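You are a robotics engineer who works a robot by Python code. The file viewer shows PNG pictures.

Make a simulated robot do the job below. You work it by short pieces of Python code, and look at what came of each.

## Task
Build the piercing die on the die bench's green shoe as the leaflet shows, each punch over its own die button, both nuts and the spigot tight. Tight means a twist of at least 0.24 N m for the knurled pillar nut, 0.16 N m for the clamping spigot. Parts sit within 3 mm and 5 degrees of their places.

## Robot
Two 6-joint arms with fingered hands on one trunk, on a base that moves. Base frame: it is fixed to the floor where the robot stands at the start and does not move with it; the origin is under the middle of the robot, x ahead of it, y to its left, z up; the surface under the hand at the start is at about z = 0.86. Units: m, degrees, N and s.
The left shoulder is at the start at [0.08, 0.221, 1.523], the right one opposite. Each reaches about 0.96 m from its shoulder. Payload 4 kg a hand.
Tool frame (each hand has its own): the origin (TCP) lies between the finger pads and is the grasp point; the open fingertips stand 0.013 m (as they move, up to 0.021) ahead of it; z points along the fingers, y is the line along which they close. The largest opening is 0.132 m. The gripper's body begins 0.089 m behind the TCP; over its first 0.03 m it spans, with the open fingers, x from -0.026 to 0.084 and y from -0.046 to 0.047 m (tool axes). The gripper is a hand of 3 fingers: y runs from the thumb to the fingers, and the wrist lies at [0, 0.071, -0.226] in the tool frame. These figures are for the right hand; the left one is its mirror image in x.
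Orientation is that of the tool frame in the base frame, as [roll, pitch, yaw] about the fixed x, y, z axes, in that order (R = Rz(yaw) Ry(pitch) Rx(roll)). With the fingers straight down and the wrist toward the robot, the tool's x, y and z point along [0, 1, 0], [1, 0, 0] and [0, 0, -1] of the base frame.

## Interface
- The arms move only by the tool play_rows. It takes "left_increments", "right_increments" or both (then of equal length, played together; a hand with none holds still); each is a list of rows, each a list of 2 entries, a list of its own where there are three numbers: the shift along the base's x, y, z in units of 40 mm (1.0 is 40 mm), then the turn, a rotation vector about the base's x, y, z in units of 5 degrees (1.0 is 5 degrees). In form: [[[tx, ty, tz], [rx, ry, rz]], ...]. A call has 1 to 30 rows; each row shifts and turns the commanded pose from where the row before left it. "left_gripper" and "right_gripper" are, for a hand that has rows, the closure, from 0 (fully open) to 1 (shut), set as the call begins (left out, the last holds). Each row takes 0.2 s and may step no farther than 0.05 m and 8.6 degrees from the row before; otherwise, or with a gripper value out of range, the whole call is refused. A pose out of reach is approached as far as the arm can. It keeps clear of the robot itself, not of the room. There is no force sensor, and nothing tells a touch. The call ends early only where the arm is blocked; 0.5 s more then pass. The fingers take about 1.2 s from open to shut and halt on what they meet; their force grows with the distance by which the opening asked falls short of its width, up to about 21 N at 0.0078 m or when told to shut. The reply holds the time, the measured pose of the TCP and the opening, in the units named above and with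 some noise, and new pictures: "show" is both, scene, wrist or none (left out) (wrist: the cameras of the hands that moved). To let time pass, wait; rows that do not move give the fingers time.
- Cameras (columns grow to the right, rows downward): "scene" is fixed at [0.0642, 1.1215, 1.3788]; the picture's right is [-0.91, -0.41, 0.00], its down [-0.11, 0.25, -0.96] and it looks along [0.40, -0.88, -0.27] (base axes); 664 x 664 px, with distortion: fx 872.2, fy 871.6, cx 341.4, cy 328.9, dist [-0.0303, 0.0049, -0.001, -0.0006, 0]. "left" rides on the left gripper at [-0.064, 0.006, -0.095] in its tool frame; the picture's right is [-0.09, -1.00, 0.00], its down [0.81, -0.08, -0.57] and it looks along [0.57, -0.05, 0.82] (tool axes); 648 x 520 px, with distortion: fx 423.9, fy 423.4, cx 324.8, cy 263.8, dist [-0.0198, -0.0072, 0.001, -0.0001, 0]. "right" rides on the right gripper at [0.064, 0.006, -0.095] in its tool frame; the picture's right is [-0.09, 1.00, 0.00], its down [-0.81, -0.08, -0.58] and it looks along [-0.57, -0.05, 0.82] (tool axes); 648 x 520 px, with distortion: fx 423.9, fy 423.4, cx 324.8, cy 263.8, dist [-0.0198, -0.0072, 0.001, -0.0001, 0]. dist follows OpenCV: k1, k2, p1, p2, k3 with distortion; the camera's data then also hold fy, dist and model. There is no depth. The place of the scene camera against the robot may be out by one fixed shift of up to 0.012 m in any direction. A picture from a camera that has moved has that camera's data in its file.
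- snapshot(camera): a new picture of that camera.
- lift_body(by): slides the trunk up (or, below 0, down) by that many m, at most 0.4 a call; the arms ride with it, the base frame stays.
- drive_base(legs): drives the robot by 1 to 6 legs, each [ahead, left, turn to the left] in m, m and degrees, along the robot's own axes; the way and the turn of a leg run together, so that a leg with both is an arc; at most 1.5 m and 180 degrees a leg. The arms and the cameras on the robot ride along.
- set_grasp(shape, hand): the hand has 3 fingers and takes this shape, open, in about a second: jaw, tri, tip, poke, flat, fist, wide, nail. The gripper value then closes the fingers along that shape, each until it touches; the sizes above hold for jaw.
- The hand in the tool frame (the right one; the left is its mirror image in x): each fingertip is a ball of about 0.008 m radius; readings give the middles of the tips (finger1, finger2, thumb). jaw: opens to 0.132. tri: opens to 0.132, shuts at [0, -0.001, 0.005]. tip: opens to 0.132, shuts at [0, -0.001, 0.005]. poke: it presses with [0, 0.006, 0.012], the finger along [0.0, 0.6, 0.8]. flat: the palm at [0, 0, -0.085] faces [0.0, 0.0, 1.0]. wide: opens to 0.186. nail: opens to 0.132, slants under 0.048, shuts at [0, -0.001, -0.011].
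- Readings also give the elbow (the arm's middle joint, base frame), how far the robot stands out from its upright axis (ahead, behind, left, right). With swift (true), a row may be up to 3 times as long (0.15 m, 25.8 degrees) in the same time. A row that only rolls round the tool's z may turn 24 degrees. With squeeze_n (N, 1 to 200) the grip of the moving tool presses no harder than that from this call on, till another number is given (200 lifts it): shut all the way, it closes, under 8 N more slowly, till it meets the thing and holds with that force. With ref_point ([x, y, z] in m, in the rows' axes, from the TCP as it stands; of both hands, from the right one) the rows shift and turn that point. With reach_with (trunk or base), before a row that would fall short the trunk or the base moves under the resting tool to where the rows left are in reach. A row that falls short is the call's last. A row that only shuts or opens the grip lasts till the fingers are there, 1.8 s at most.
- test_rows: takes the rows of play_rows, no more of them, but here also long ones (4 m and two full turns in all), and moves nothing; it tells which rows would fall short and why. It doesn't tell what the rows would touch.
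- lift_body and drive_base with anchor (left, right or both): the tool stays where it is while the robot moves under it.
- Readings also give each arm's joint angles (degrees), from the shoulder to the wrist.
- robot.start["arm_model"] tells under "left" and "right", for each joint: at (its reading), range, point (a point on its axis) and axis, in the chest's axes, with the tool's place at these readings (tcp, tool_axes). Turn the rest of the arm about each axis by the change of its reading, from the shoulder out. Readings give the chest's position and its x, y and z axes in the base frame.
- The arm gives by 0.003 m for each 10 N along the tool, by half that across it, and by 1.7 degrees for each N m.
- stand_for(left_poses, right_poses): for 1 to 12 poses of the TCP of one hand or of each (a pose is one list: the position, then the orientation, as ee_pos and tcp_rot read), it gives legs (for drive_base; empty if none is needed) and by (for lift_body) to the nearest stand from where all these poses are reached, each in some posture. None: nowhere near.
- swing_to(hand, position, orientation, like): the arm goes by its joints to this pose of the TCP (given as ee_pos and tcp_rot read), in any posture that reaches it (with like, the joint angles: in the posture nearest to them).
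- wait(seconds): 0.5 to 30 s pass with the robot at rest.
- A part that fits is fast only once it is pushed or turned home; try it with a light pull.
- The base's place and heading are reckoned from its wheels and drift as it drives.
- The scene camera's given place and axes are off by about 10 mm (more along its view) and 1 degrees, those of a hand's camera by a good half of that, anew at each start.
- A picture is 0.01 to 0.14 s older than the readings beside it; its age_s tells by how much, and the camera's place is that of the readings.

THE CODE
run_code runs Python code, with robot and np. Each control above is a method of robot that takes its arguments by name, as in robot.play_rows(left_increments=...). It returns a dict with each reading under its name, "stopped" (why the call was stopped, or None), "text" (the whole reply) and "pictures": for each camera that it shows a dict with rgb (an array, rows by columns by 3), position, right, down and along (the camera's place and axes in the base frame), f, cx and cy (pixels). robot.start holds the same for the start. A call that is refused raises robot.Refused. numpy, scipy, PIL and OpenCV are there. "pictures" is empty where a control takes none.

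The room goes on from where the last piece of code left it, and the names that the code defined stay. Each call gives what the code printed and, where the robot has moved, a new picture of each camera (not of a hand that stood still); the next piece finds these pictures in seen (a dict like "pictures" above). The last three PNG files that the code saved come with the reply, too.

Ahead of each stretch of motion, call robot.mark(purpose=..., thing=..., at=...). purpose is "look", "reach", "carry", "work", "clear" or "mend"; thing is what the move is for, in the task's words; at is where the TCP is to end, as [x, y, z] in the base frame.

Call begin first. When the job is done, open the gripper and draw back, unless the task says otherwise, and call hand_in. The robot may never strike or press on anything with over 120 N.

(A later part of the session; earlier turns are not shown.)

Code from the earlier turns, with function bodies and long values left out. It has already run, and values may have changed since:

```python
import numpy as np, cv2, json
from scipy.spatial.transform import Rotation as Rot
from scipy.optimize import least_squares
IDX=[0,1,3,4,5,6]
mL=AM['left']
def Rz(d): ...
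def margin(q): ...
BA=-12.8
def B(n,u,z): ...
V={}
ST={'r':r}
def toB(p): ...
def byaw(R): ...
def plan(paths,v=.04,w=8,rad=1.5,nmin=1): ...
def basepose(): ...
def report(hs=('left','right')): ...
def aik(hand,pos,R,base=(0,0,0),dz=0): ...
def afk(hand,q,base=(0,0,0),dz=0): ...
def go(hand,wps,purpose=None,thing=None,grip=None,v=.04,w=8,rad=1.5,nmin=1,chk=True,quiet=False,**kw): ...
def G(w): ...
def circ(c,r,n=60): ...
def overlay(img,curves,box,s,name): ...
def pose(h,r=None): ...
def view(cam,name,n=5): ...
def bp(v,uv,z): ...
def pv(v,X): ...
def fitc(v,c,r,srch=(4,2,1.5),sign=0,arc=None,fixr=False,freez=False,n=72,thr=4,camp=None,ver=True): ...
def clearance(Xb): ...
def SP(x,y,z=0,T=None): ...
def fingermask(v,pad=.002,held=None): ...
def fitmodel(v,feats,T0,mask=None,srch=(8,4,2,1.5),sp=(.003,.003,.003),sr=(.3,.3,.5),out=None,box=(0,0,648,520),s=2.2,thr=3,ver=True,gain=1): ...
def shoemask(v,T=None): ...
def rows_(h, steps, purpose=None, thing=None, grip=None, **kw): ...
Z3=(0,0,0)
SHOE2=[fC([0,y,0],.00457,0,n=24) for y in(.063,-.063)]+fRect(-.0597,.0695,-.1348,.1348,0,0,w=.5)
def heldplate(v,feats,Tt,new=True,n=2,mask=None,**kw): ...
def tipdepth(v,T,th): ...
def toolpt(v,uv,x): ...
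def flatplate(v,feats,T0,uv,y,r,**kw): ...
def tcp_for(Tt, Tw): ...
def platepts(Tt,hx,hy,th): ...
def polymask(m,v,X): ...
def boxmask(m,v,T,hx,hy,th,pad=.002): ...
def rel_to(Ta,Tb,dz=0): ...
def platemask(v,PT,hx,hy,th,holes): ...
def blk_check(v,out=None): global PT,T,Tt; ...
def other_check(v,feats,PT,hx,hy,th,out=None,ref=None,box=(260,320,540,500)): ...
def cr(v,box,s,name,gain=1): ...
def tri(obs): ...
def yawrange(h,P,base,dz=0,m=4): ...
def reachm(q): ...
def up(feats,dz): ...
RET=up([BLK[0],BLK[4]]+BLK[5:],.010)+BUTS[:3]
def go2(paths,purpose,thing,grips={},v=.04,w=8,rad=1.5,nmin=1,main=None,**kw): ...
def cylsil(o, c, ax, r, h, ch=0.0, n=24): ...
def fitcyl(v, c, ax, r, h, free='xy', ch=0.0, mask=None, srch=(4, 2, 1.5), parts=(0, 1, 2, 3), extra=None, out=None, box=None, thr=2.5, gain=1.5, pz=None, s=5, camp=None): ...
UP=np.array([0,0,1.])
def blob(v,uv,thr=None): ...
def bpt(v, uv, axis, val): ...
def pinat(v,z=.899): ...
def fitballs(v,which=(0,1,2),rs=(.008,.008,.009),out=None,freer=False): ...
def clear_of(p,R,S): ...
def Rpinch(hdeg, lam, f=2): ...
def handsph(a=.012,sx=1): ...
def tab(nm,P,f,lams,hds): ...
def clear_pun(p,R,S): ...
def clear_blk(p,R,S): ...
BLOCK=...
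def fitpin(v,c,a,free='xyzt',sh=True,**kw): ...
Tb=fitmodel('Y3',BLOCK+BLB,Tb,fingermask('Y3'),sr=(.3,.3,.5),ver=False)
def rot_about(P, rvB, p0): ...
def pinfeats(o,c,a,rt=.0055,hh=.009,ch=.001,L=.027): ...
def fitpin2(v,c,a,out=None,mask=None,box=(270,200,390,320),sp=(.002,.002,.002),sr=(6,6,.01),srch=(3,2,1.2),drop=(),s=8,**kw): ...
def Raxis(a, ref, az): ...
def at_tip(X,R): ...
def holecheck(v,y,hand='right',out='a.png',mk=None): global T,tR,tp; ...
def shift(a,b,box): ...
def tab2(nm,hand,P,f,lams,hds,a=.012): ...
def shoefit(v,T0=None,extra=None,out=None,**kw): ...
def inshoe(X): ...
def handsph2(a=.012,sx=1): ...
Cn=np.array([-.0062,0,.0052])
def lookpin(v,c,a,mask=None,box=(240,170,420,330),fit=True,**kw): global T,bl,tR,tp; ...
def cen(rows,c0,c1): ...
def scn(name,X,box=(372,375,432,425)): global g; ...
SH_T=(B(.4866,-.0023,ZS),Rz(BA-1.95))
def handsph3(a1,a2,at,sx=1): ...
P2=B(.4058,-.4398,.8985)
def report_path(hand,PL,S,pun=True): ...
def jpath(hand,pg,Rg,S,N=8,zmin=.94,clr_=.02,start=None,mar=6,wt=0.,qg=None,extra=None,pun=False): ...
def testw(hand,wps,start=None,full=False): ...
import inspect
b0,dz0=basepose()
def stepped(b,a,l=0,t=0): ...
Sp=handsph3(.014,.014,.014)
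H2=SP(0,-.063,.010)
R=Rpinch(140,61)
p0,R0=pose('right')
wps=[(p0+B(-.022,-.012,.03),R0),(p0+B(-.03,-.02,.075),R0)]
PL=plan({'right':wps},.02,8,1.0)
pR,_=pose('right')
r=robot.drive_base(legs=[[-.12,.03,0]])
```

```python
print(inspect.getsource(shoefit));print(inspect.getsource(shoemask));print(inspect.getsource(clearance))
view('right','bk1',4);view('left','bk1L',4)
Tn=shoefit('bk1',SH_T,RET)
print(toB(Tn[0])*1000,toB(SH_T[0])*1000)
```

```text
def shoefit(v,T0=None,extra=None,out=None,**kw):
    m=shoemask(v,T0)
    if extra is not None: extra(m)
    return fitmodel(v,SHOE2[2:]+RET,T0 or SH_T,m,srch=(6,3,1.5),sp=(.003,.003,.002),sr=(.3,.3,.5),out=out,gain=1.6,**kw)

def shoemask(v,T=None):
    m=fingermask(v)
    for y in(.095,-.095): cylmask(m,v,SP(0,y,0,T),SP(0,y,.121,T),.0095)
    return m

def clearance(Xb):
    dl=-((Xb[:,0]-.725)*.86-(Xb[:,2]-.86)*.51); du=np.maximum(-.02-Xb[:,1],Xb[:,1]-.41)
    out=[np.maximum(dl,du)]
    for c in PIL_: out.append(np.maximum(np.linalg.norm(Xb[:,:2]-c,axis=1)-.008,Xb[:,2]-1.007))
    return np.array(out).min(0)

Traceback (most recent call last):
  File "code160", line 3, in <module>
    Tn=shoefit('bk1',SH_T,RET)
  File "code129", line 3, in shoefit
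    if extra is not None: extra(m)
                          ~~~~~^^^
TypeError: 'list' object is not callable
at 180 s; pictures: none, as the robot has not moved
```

```python
Tn=fitmodel('bk1',SHOE2[2:]+RET,SH_T,shoemask('bk1'),srch=(12,8,4,2,1.5),sp=(.005,.005,.002),sr=(.3,.3,.5),out='a.png',gain=1.6)
print(toB(Tn[0])*1000,toB(SH_T[0])*1000)
Rg=Rpinch(141,61);pg=P2-Rg@Cn
# pre-pick: back along tool z and up
pre=pg-Rg[:,2]*.02+UP*.025
Sp=handsph3(.014,.014,.014)
def ex(F,X,r):
    return np.zeros(1)
W=jpath('right',pre,Rg,Sp,N=8,zmin=.945)
PL=plan({'right':W},.045,8.4,1.0);report_path('right',PL,Sp);print(testw('right',W))
```

```text
bk1 shift mm [-1.1071  1.1217 -0.8284] rot deg [-0.0736 -0.1023 -0.2235]
    [('l[-60.   0.   0.]', 29, 29, -0.1), ('l[70.  0.  0.]', 19, 20, -0.11), ('l[  5. 135.   0.]', 19, 19, 0.03), ('l[-28.   0.   0.]', 21, 21, -0.07), ('l[28.  0.  0.]', 15, 15, 0.09), ('l[ 0. 75.  0.]', 9, 11, 0.36), ('c[ 0. 36. 10.]', 40, 40, 0.29), ('c[ 0.  0. 10.]', 40, 40, 0.19)]
[485.5317  -1.1413 883.6999] [486.6     -2.3    884.5283]
[0.327 0.037 0.989] 255 [ 0.33  0.37 -0.87] [-38. -12.   0. 119. -42. -67. -99.]
[ 0.335 -0.014  0.99 ] 227 [ 0.39  0.53 -0.75] [-28. -19.   0. 124. -35. -65. -80.]
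[ 0.344 -0.065  0.992] 190 [ 0.53  0.6  -0.6 ] [-17. -25.   0. 126. -27. -62. -62.]
[ 0.351 -0.116  0.993] 153 [ 0.69  0.57 -0.44] [ -7. -30.   0. 127. -17. -59. -46.]
[ 0.359 -0.167  0.994] 125 [ 0.85  0.42 -0.33] [  3. -32.   0. 126.  -7. -58. -31.]
[ 0.366 -0.218  0.993] 103 [ 0.94  0.2  -0.26] [ 12. -33.   0. 126.   4. -58. -16.]
[ 0.373 -0.27   0.989] 83 [ 0.96 -0.05 -0.27] [ 20. -32.   0. 125.  14. -59.  -1.]
[ 0.38  -0.321  0.98 ] 61 [ 0.91 -0.27 -0.33] [ 28. -30.   0. 122.  24. -59.  14.]
[ 0.386 -0.373  0.965] 32 [ 0.8  -0.42 -0.43] [ 35. -26.   0. 119.  33. -58.  30.]
[ 0.392 -0.426  0.941] 5 [ 0.68 -0.55 -0.48] [ 39. -22.   0. 112.  37. -50.  42.]
right 30 margins [27, 26, 25, 23, 22, 21, 21, 20, 20, 20, 20, 20, 20, 20, 20, 21, 21, 21, 21, 22, 22, 23, 23, 24, 25, 26, 27, 29, 32, 34, 35] end [ 39. -22.   0. 112.  37. -50.  42.]
pil [139, 139, 127, 118, 113, 111, 113, 114, 113, 111, 108, 106, 108, 112, 118, 124, 130, 138, 147, 159, 172, 186, 197, 197, 200, 206, 216, 229, 245, 252, 255]
zmin [0.968, 0.968, 0.969, 0.97, 0.971, 0.973, 0.975, 0.975, 0.975, 0.974, 0.971, 0.966, 0.962, 0.958, 0.954, 0.951, 0.949, 0.947, 0.945, 0.945, 0.944, 0.944, 0.944, 0.944, 0.944, 0.944, 0.944, 0.942, 0.935, 0.927, 0.924]
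pun [215, 210, 200, 188, 169, 151, 135, 121, 110, 100, 93, 88, 83, 77, 71, 65, 60, 57, 56, 56, 50, 47, 45, 43, 35, 31, 28, 27, 25, 24, 26]
max joint step [3. 2. 0. 3. 3. 3. 6.] j6 [-68. -67. -67. -66. -65. -64. -63. -62. -61. -60. -60. -59. -58. -58. -58. -57. -58. -58. -58. -58. -59. -59. -59. -59. -59. -59. -58. -57. -54.
 -51. -50.]
right hand would fall short: row 6, 7, 8, 9 (row 6: the arm would meet the robot's body; short by 0.054 m and 29.0 degrees; another posture of the arm reaches the last pose; with reach_with the robot looks for a place from which the rows are in reach)
at 180 s; pictures: scene, a.png
```

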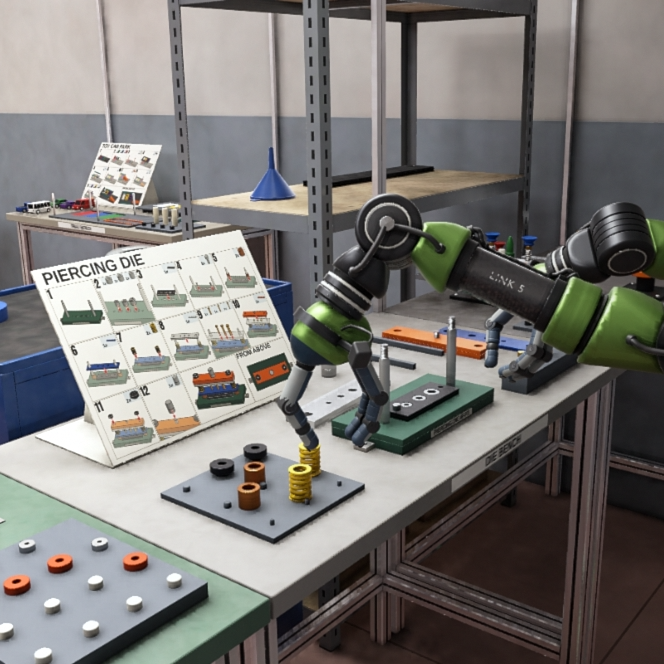

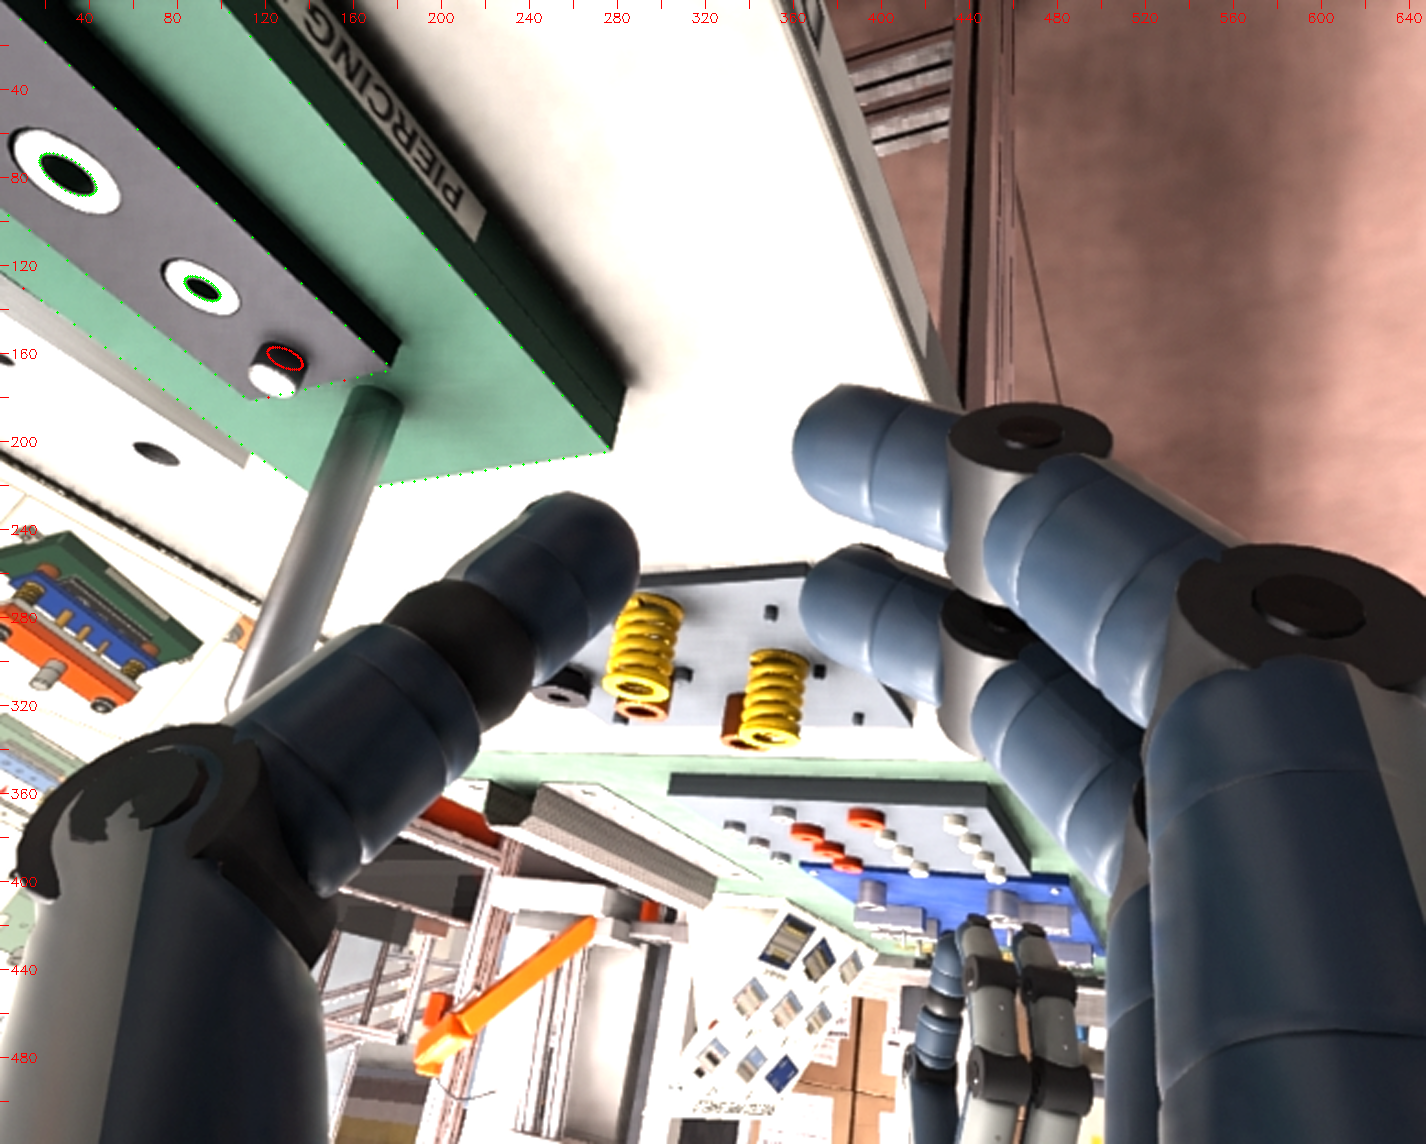

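```python
def jpath2(hand,pg,Rg,S,N=8,zmin=.94,clr_=.02,start=None,mar=8,wt=0.,qg=None,extra=None,j2min=-21,ver=True,wr=.7):
    b,dz_=basepose();p0,Rr0=start or pose(hand)
    q0=np.array(ST['r'][hand+'_joint angles']) if start is None else aik(hand,p0,Rr0,b,dz_)
    q1=aik(hand,pg,Rg,b,dz_) if qg is None else qg
    e0=p0-afk(hand,q0,b,dz_)[0];e1=pg-afk(hand,q1,b,dz_)[0];rg=np.array(mL['range'])[IDX];ss=np.linspace(0,1,N+2)
    def build(x):
        Q=[q0]
        for xi in x.reshape(N,6): q=np.zeros(7);q[IDX]=xi;Q.append(q)
        Q.append(q1);F=[afk(hand,q,b,dz_) for q in Q]
        return np.array(Q),[(p+e0*(1-s)+e1*s,R) for (p,R),s in zip(F,ss)]
    def f(x):
        Q,F=build(x);P=np.array([a for a,_ in F]);Rm=np.array([a for _,a in F])
        res=[np.diff(P,axis=0).ravel()*10,np.diff(P,2,axis=0).ravel()*15,np.diff(Rm,axis=0).ravel()*wr,np.diff(Q,axis=0).ravel()*.008,Rm[:,:2,2].ravel()*wt*10]
        X=toB(np.concatenate([p+S[:,:3]@R.T for p,R in F[1:-1]]));r=np.tile(S[:,3],N)
        res+=[np.minimum(clearance(X)-r-clr_,0)*60,np.minimum(X[:,2]-r-zmin,0)*60]
        if extra: res.append(extra(F[1:-1],X,r))
        return np.concatenate(res)
    l1=rg[:,0]+mar;l1[1]=j2min
    lo=np.tile(l1,N);hi=np.tile(rg[:,1]-mar,N)
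    x0=np.clip(np.array([(q0+(q1-q0)*s)[IDX] for s in ss[1:-1]]).ravel(),lo+.01,hi-.01)
    s=least_squares(f,x0,bounds=(lo,hi),x_scale=20,max_nfev=60);Q,F=build(s.x)
    if ver:
        for q,(p,R) in zip(Q,F): print(np.round(toB(p),3),round(byaw(R)),np.round(Rz(-BA)@R[:,2],2),np.round(q))
    return F[1:-1]+[(pg,Rg)]
W=jpath2('right',pre,Rg,Sp,N=8,zmin=.945,j2min=-21.5)
PL=plan({'right':W},.045,8.4,1.0);report_path('right',PL,Sp);print(testw('right',W))
b1,dz1=basepose()
R138=Rpinch(138,61)
for s in np.linspace(0,1,9):
    X=(P2+[0,0,.055])*(1-s)+(H2+[0,0,.055])*s
    p=X-R138@Cn;print(np.round(toB(X),3),np.round(aik('right',p,R138,b1,dz1)),'pil %.1f pun %.1f'%(clear_of(p,R138,Sp)[0]*1000,clear_pun(p,R138,Sp)[0]*1000))
```

```text
[0.327 0.037 0.989] 255 [ 0.33  0.37 -0.87] [-38. -12.   0. 119. -42. -67. -99.]
[ 0.34  -0.014  0.989] 226 [ 0.37  0.47 -0.8 ] [-29. -16.   0. 123. -35. -71. -82.]
[ 0.352 -0.066  0.988] 191 [ 0.47  0.52 -0.71] [-19. -19.   0. 126. -27. -76. -66.]
[ 0.363 -0.118  0.988] 159 [ 0.59  0.49 -0.64] [ -8. -21.   0. 127. -18. -81. -51.]
[ 0.374 -0.169  0.987] 133 [ 0.71  0.4  -0.59] [  3. -21.   0. 127.  -8. -86. -37.]
[ 0.383 -0.221  0.985] 109 [ 0.8   0.25 -0.55] [ 14. -21.   0. 127.   3. -89. -22.]
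[ 0.389 -0.272  0.982] 87 [ 0.85  0.06 -0.52] [ 24. -21.   0. 125.  14. -88.  -6.]
[ 0.393 -0.324  0.976] 63 [ 0.85 -0.14 -0.52] [ 32. -21.   0. 123.  24. -83.  11.]
[ 0.394 -0.375  0.964] 34 [ 0.78 -0.33 -0.53] [ 38. -21.   0. 119.  33. -72.  28.]
[ 0.392 -0.426  0.941] 5 [ 0.68 -0.55 -0.48] [ 39. -22.   0. 112.  37. -50.  42.]
right 31 margins [27, 27, 25, 24, 23, 22, 22, 21, 20, 20, 20, 19, 19, 19, 19, 20, 20, 20, 21, 21, 22, 22, 23, 24, 25, 26, 27, 28, 30, 32, 34, 35] end [ 39. -22.   0. 112.  37. -50.  42.]
pil [139, 139, 126, 115, 109, 106, 107, 107, 105, 100, 94, 91, 92, 96, 104, 111, 118, 127, 138, 151, 165, 180, 192, 194, 199, 206, 215, 227, 239, 250, 253, 255]
zmin [0.968, 0.968, 0.968, 0.969, 0.97, 0.971, 0.972, 0.972, 0.97, 0.969, 0.968, 0.967, 0.966, 0.964, 0.962, 0.96, 0.958, 0.956, 0.955, 0.953, 0.953, 0.952, 0.951, 0.95, 0.95, 0.948, 0.946, 0.943, 0.938, 0.932, 0.926, 0.924]
pun [215, 210, 202, 187, 168, 150, 134, 119, 107, 97, 89, 83, 75, 67, 60, 52, 47, 44, 45, 43, 38, 36, 36, 34, 29, 26, 25, 25, 26, 25, 25, 26]
max joint step [3. 1. 0. 2. 3. 7. 5.] j6 [-68. -68. -70. -71. -72. -74. -75. -76. -78. -79. -80. -82. -83. -85. -86. -87. -88. -88. -88. -88. -88. -87. -85. -84. -81. -78. -75. -71. -65.
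 -58. -53. -50.]
every row is in reach
[ 0.406 -0.44   0.954] [ 38. -20.   0. 114.  32. -51.  50.] pil 252.1 pun 40.7
[ 0.416 -0.393  0.953] [ 27. -21.   0. 115.  23. -46.  63.] pil 206.9 pun 22.9
[ 0.425 -0.346  0.953] [ 16. -21.   0. 114.  11. -42.  78.] pil 163.1 pun 21.7
[ 0.435 -0.299  0.952] [  5. -19.   0. 113.  -2. -42.  94.] pil 120.9 pun 22.5
[ 0.445 -0.253  0.952] [ -4. -16.   0. 111. -12. -44. 107.] pil 79.7 pun 23.6
[ 0.455 -0.206  0.951] [-12. -12.   0. 107. -21. -46. 118.] pil 35.2 pun 27.1
[ 0.465 -0.159  0.951] [-19.  -8.   0. 103. -27. -49. 126.] pil 1.8 pun 51.5
[ 0.475 -0.112  0.95 ] [-24.  -2.   0.  97. -31. -52. 132.] pil -15.8 pun 92.1
[ 0.484 -0.065  0.95 ] [-29.   3.   0.  91. -35. -54. 138.] pil 4.2 pun 137.1
at 180 s; pictures: scene
```

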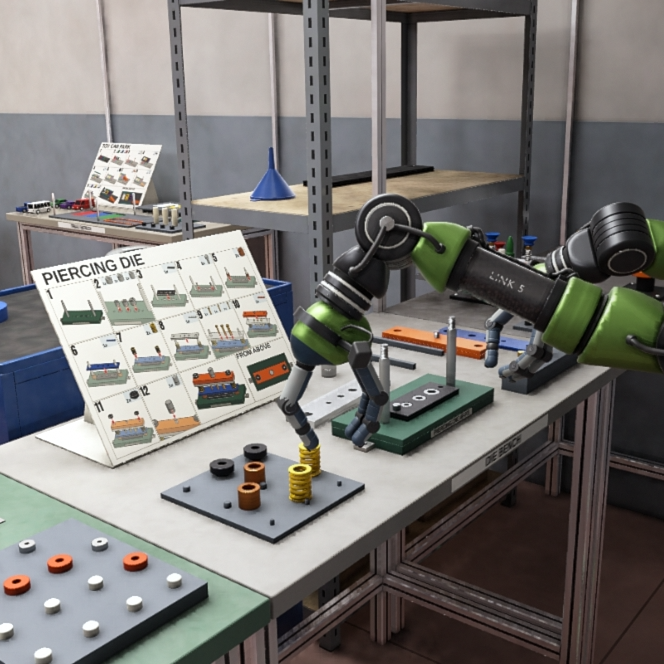

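```python
Rg=Rpinch(138,61);pg=P2-Rg@Cn
pre=pg-Rg[:,2]*.008+UP*.016
W=jpath2('right',pre,Rg,Sp,N=8,zmin=.94,j2min=-21.5,ver=False)
PL=plan({'right':W},.045,8.4,1.0);report_path('right',PL,Sp);print(testw('right',W))
if min(clear_pun(p,R,Sp)[0] for p,R in PL['right'])>.015:
    go('right',W,'reach','second headed pin',grip=G(.0138),v=.045,w=8.4,rad=1.0)
    view('right','q1',5);cr('q1',(230,140,430,340),5,'a.png',1.4)
```

```text
right 31 margins [27, 27, 25, 24, 23, 22, 22, 21, 20, 20, 20, 20, 19, 19, 20, 20, 20, 20, 21, 21, 22, 23, 23, 24, 25, 27, 28, 30, 32, 35, 38, 39] end [ 37. -20.   0. 108.  34. -46.  46.]
pil [139, 139, 126, 115, 108, 105, 106, 105, 102, 98, 91, 88, 89, 93, 101, 107, 115, 124, 136, 149, 163, 179, 186, 188, 192, 200, 210, 221, 233, 244, 248, 250]
zmin [0.968, 0.968, 0.969, 0.969, 0.97, 0.972, 0.973, 0.973, 0.972, 0.971, 0.97, 0.969, 0.967, 0.966, 0.964, 0.961, 0.959, 0.957, 0.955, 0.954, 0.953, 0.952, 0.95, 0.949, 0.948, 0.946, 0.943, 0.939, 0.932, 0.921, 0.913, 0.909]
pun [215, 210, 202, 187, 168, 150, 134, 119, 107, 96, 88, 82, 74, 66, 59, 51, 46, 44, 44, 42, 37, 35, 35, 32, 27, 23, 20, 19, 17, 14, 18, 22]
max joint step [3. 1. 0. 3. 3. 7. 5.] j6 [-68. -68. -69. -71. -72. -73. -74. -76. -77. -78. -80. -81. -83. -84. -85. -86. -87. -87. -87. -86. -86. -84. -83. -81. -78. -75. -71. -66. -61.
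 -54. -48. -46.]
every row is in reach
at 180 s; pictures: scene
```

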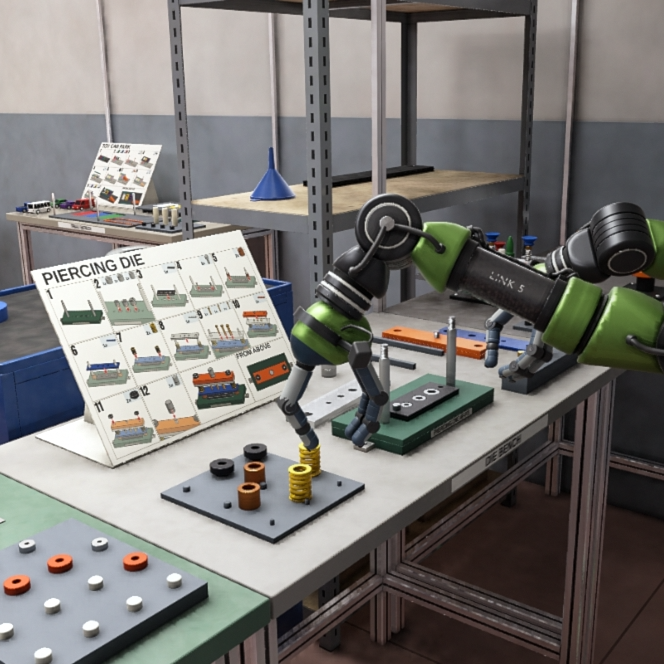

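```python
pre=pg-Rg[:,2]*.005+UP*.018
W=jpath2('right',pre,Rg,Sp,N=8,zmin=.95,j2min=-21.5,ver=False)
PL=plan({'right':W},.045,8.4,1.0);mc=min(clear_pun(p,R,Sp)[0] for p,R in PL['right']);print(mc,testw('right',W))
if mc>.015:
    go('right',W,'reach','second headed pin',grip=G(.0138),v=.045,w=8.4,rad=1.0)
    view('right','q1',5);cr('q1',(230,140,430,340),5,'a.png',1.4)
```

```text
0.0159124166353252 every row is in reach
right B [ 0.4027 -0.4354  0.9264] byaw 2.67 z [ 0.6518 -0.5807 -0.4878] w 0.0148 [37.7, -19.3, 0.0, 106.9, 35.2, -45.7, 44.9]
t 187.6 stopped None base [-0.1343, -0.0229, -0.9] chest z 1.482
  err mm [-0.2653 -1.7434  0.0369] deg [0.1042 0.1943 0.3535]
at 188 s; pictures: scene, right, a.png
```

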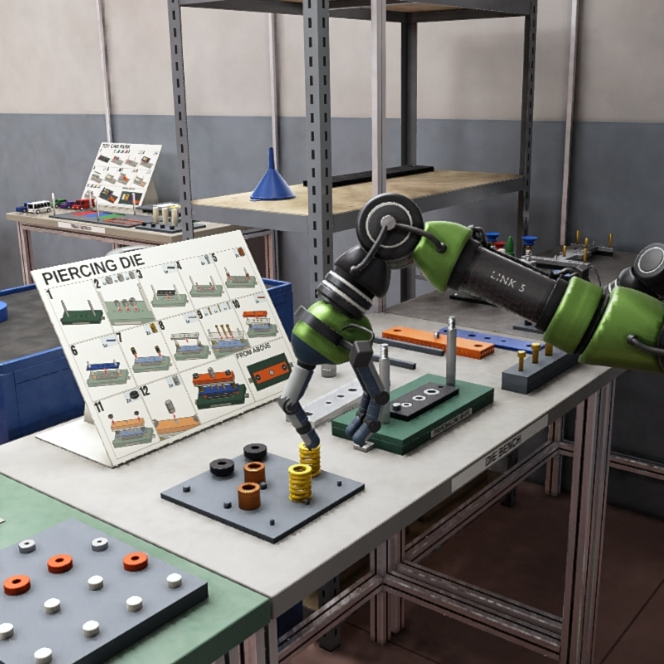

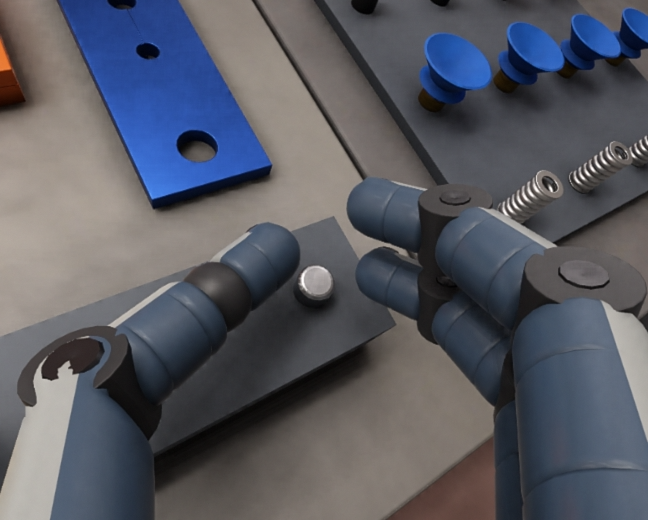

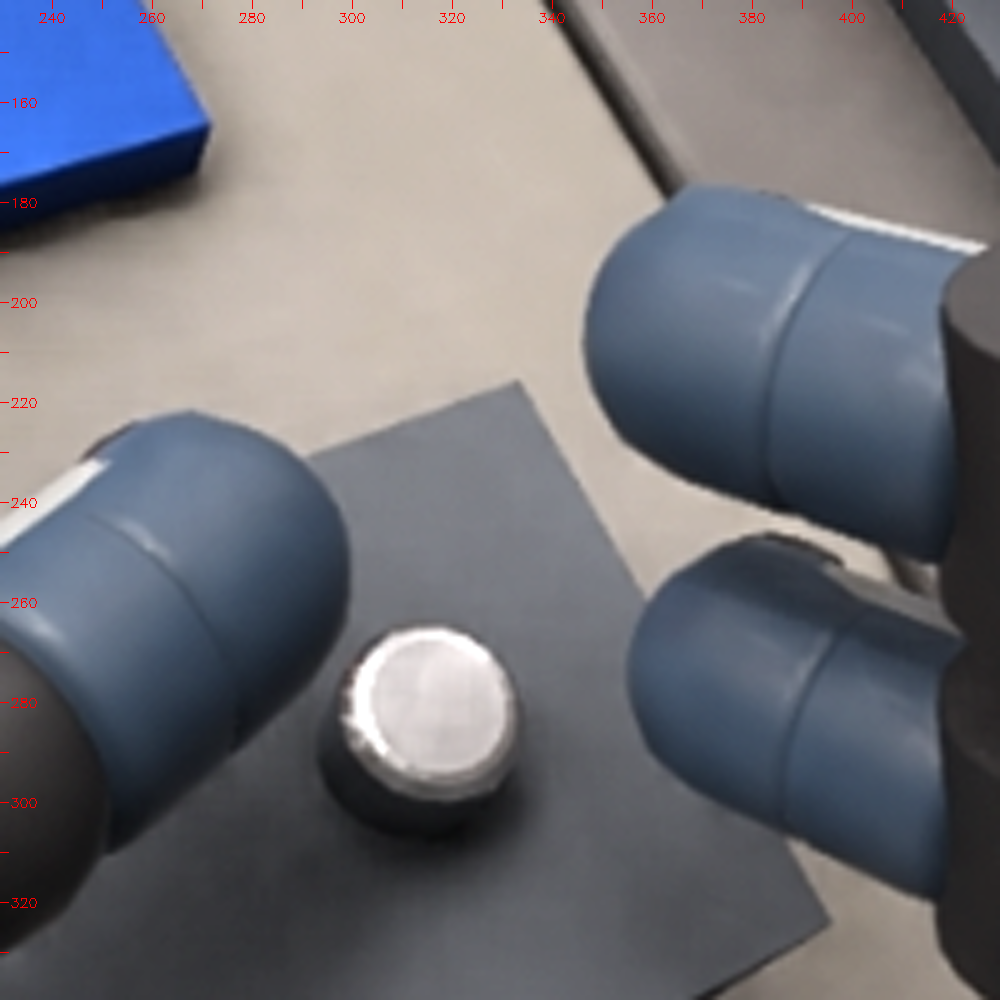

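```python
print([(f['name'],f['X'][0],f['X'][-1]) for f in BLOCK]); print(toB(Tb[0]),np.degrees(Rot.from_matrix(Rz(-BA)@Tb[1]).as_rotvec()))
bl=fitballs('q1',out='b.png')
c0=bp('q1',[316.5,281],.8995);print(toB(c0))
c,r_,E=fitc('q1',c0,.0055,srch=(2,1.5,1.2))
c2,r2,E=fitc('q1',c0-[0,0,.001],.0065,srch=(2,1.5,1.2),sign=-1)
Tb2=fitmodel('q1',BLOCK,Tb,fingermask('q1'),srch=(8,4,2,1.5),sp=(.003,.003,.003),sr=(.2,.2,.5),out='a.png',gain=1.6);print(toB(Tb2[0]))
```

```text
[('l[24. 10.  0.]', array([ 0.024 , -0.0785,  0.    ]), array([0.024 , 0.0985, 0.    ])), ('l[-24.  10.   0.]', array([-0.024 , -0.0785,  0.    ]), array([-0.024 ,  0.0985,  0.    ])), ('l[  0. -81.   0.]', array([-0.023 , -0.0808,  0.    ]), array([ 0.023 , -0.0808,  0.    ]))]
[ 0.4077 -0.3827  0.8927] [-0.1682 -0.719  -2.043 ]
ball 0 [12.  14.8  5.3] r 8.0
ball 1 [-12.   15.4   7.4] r 8.0
ball 2 [  0.  -16.6   5.5] r 9.0
[ 0.4044 -0.4419  0.8995]
q1 B [ 404.565  -442.0748  899.5   ] dia 11.11 n 51/72 rms 0.19
q1 B [ 404.2144 -442.0181  898.5   ] dia 12.52 n 45/72 rms 0.27
q1 shift mm [-1.535  -1.8323 -1.8637] rot deg [ 0.0383  0.0164 -0.3432]
    [('l[24. 10.  0.]', 15, 15, 0.03), ('l[-24.  10.   0.]', 23, 25, -0.01), ('l[  0. -81.   0.]', 9, 9, 0.01)]
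[ 0.4061 -0.3844  0.8908]
at 188 s; pictures: b.png, a.png
```

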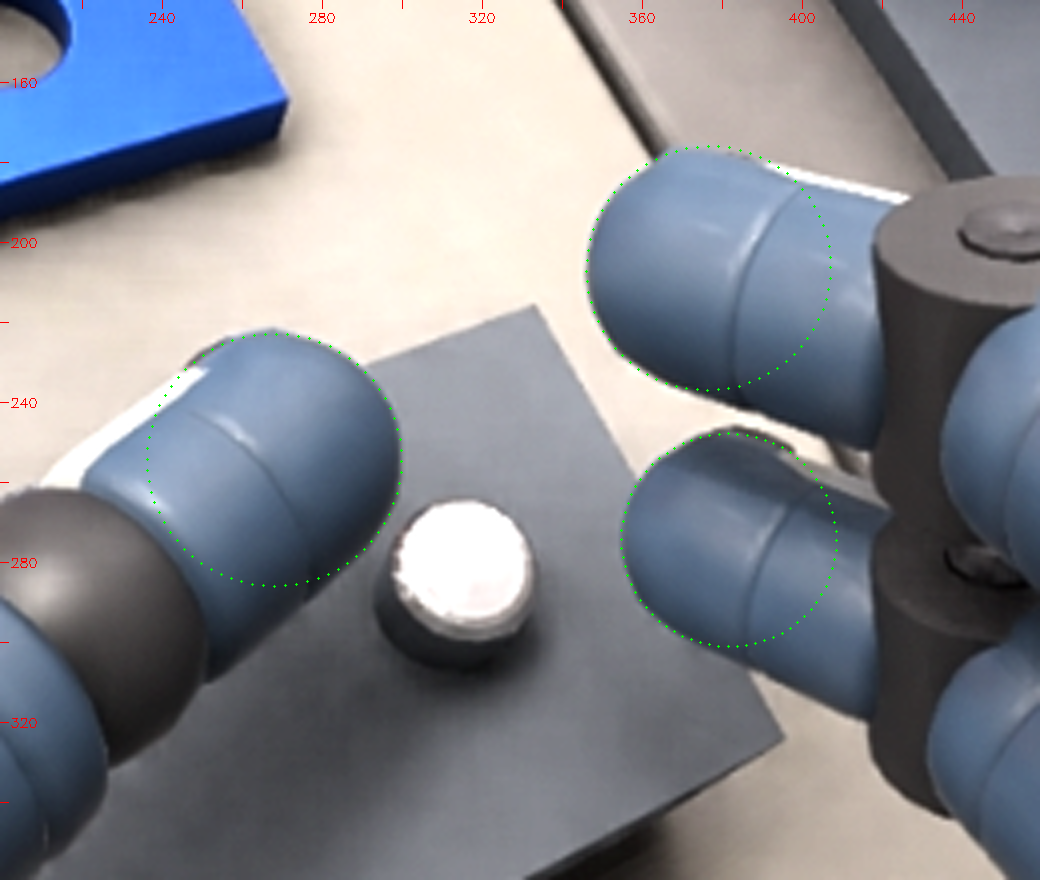

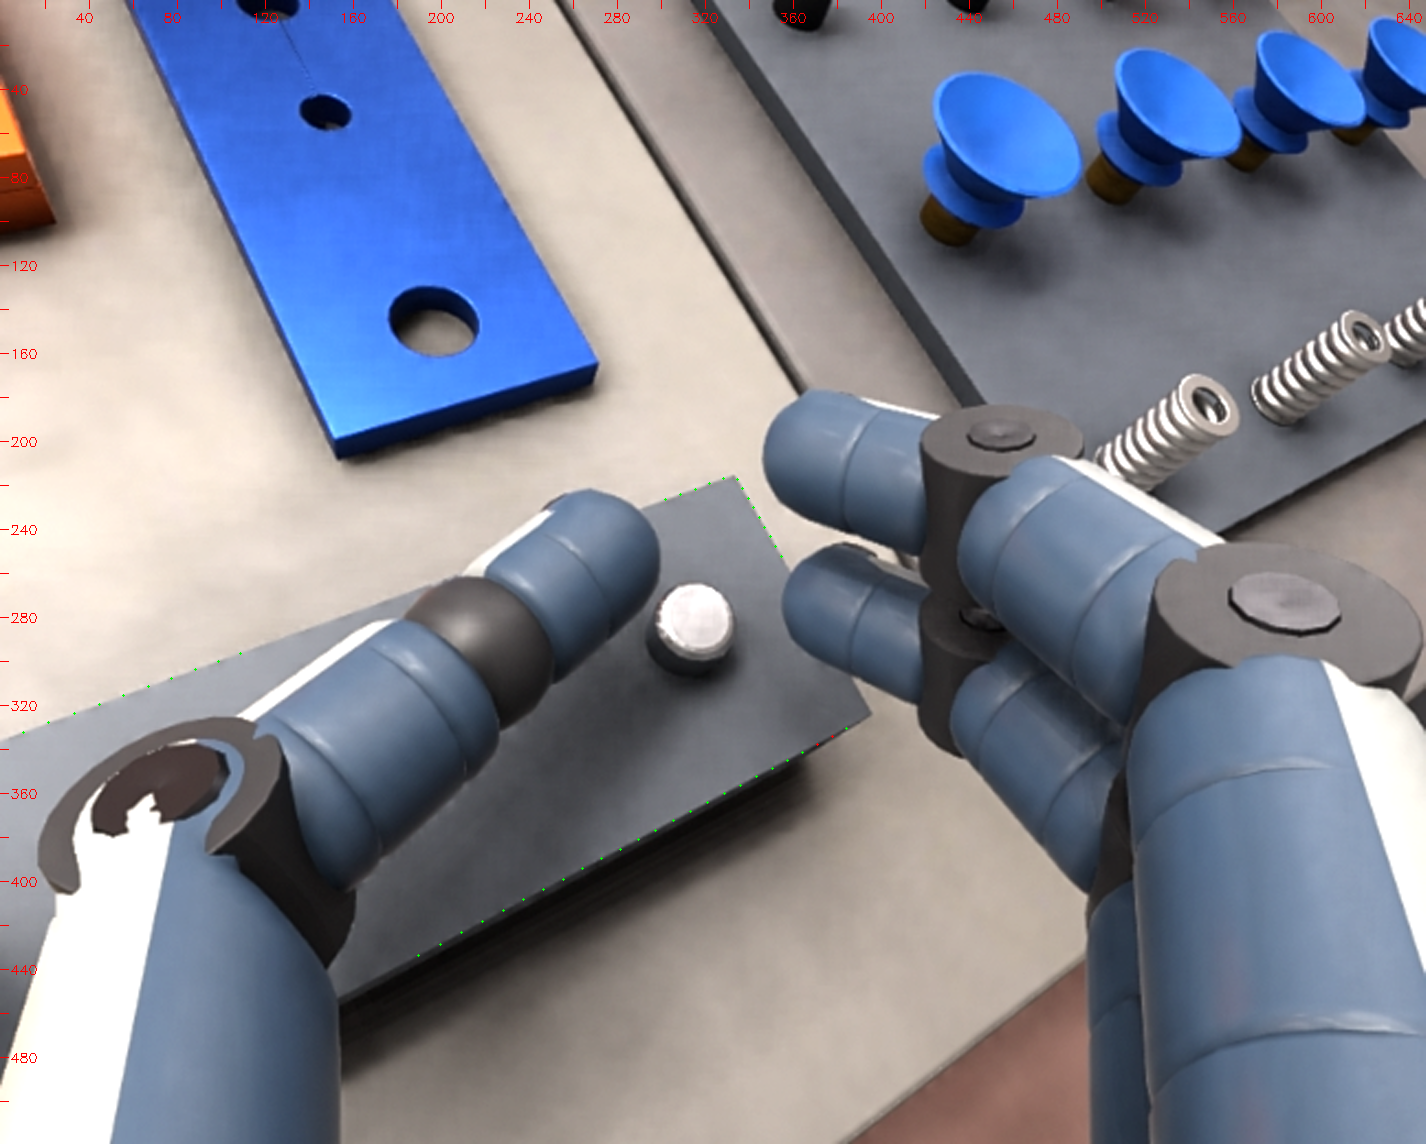

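```python
P2t=B(.4045,-.4421,.8997)
Cm=np.array([-.0062,-.0001,.0063])
p0,R0=pose('right')
tg=np.array([P2t[0],P2t[1],.9015])-Rg@Cm
mid=tg+UP*.010
go('right',[(mid,Rg),(tg,Rg)],'reach','second headed pin',v=.006,w=3,rad=.8)
def pinchcheck(v,zt=.8997,guess=None):
    view('right',v,6);tp,tR=V[v]['tt'];bl=fitballs(v,(1,2),out='b.png')
    f,t=tp+tR@bl[0],tp+tR@bl[1]
    c=np.array(P2t if guess is None else guess);c[2]=zt
    c,r_,E=fitc(v,c,.0055,srch=(4,2,1.5,1.2),fixr=True,sign=0)
    e=(f-t)*[1,1,0];e/=np.linalg.norm(e);l=np.cross(UP,e);m=(f+t)/2+e*.0005
    print('ball z',f[2],t[2],'along %.2f lateral %.2f'%((c-m)@e*1000,(c-m)@l*1000),'d B',toB((c-m)*[1,1,0])*1000,'lat dir B',toB(l))
    im=np.clip(V[v]['rgb']*1.3,0,255).astype(np.uint8)
    overlay(im,[(pv(v,circ(c,.0055,48)),(0,255,0)),(pv(v,np.linspace(t,f,40)),(255,0,0))],(250,200,410,330),7,'a.png')
    return c,f,t
c,f,t=pinchcheck('q2')
```

```text
right B [ 0.4045 -0.4388  0.91  ] byaw 2.06 z [ 0.6499 -0.5861 -0.4839] w 0.0148 [38.0, -18.6, 0.0, 103.3, 37.3, -43.2, 42.6]
t 189.4 stopped None base [-0.1343, -0.0229, -0.9] chest z 1.482
  err mm [ 0.3651 -0.5112  0.5038] deg [ 0.0874 -0.2317 -0.1737]
ball 1 [-12.   15.4   7.1] r 8.0
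ball 2 [  0.  -16.5   5.2] r 9.0
q2 B [ 405.9532 -442.0594  899.7   ] dia 11.00 n 32/72 rms 0.29
ball z 0.9027576270109713 0.9013754645351902 along -1.08 lateral 0.63 d B [1.151  0.4866 0.    ] lat dir B [ 0.7987 -0.6017  0.    ]
at 189 s; pictures: scene, right, b.png, a.png
```

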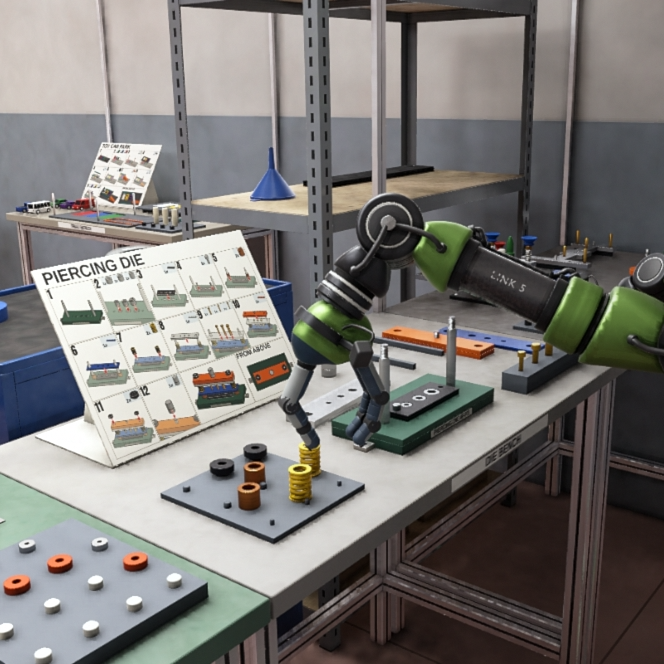

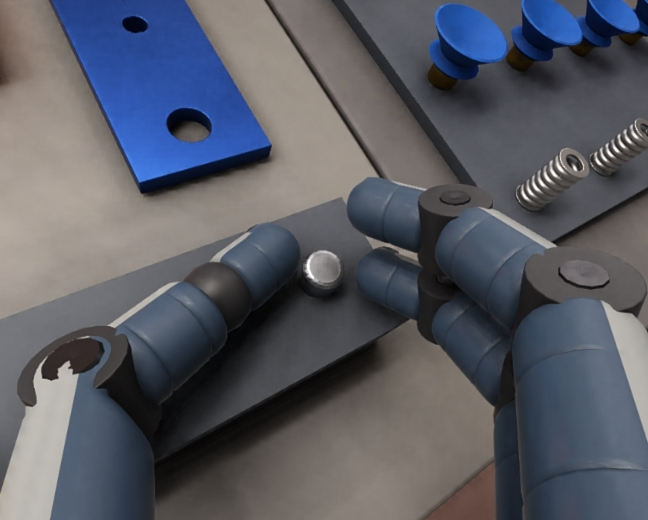

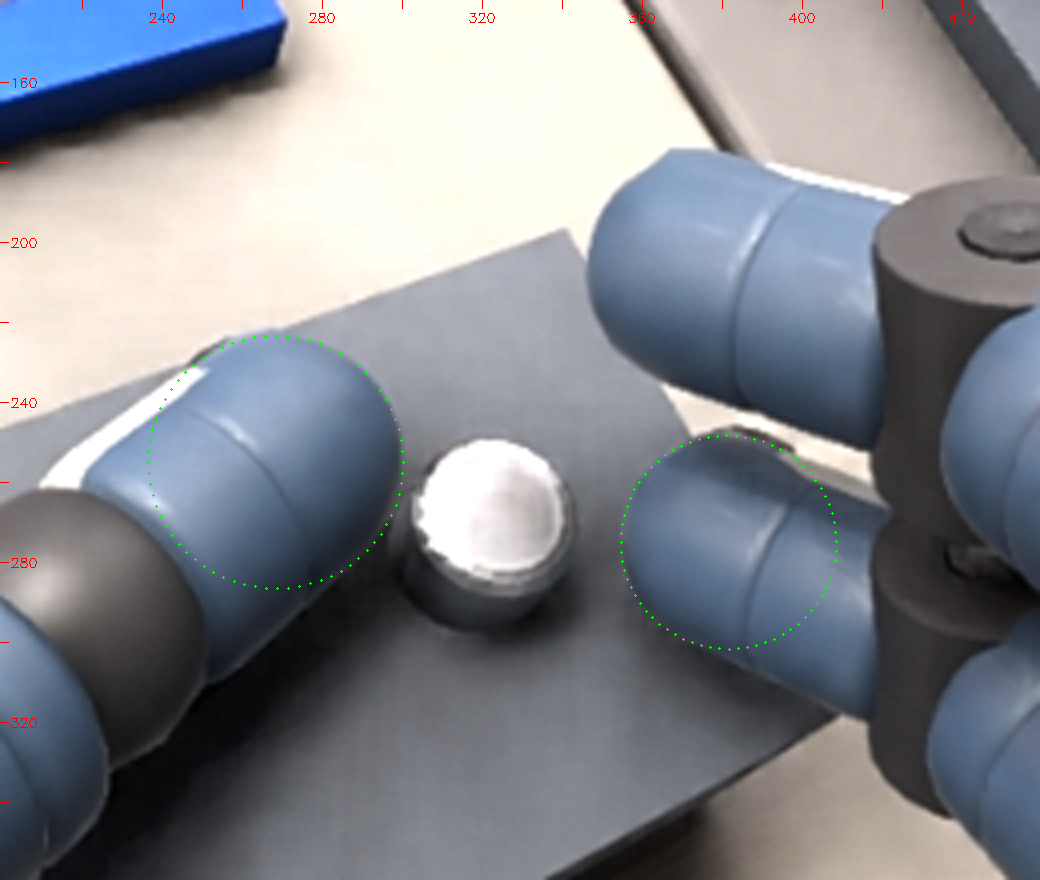

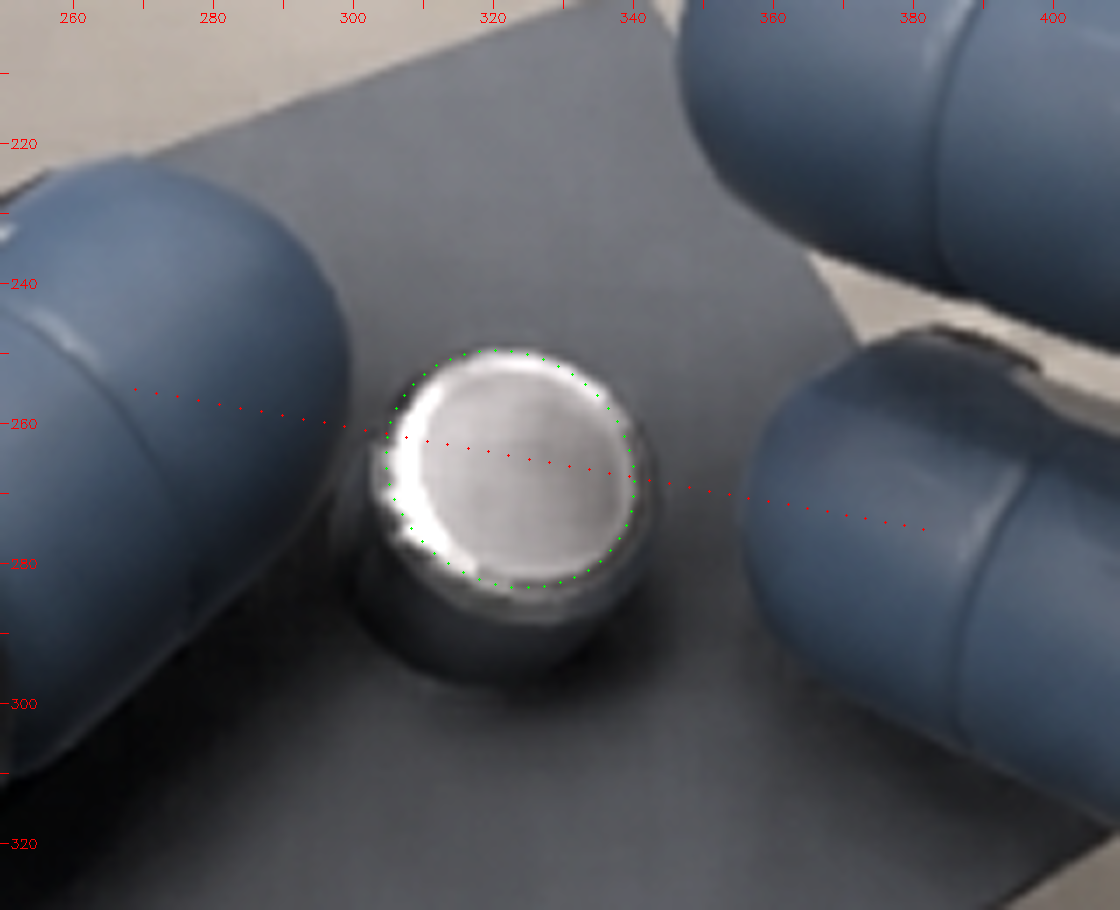

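```python
rows_('right',[((.001,.0006,-.001),Z3),((0,0,-.0025),Z3),((0,0,-.002),Z3)],'reach','second headed pin')
c,f,t=pinchcheck('q3',guess=c)
Tb3=fitmodel('q3',BLOCK,Tb2,fingermask('q3'),srch=(4,2,1.5),sp=(.003,.003,.003),sr=(.2,.2,.5));print(toB(Tb3[0]))
```

```text
cmd [ 1.   0.6 -5.5] moved [ 1.8352  1.8526 -0.9   ] now [ 405.4233 -437.1424  908.6   ] w 0.0128 t 190.7 None
ball 1 [-12.   15.4   7.3] r 8.0
ball 2 [  0.  -14.4   4.6] r 9.0
q3 B [ 404.6231 -441.1843  899.7   ] dia 11.00 n 33/72 rms 0.32
ball z 0.900773070146978 0.9006904409986374 along 0.37 lateral 0.06 d B [-0.1632 -0.3329  0.    ] lat dir B [ 0.807  -0.5906  0.    ]
q3 shift mm [-0.7659 -0.003   0.9669] rot deg [ 0.0235 -0.0019  0.2422]
    [('l[24. 10.  0.]', 21, 21, 0.0), ('l[-24.  10.   0.]', 21, 22, -0.01)]
[ 0.4053 -0.3844  0.8918]
at 191 s; pictures: scene, b.png, a.png
```

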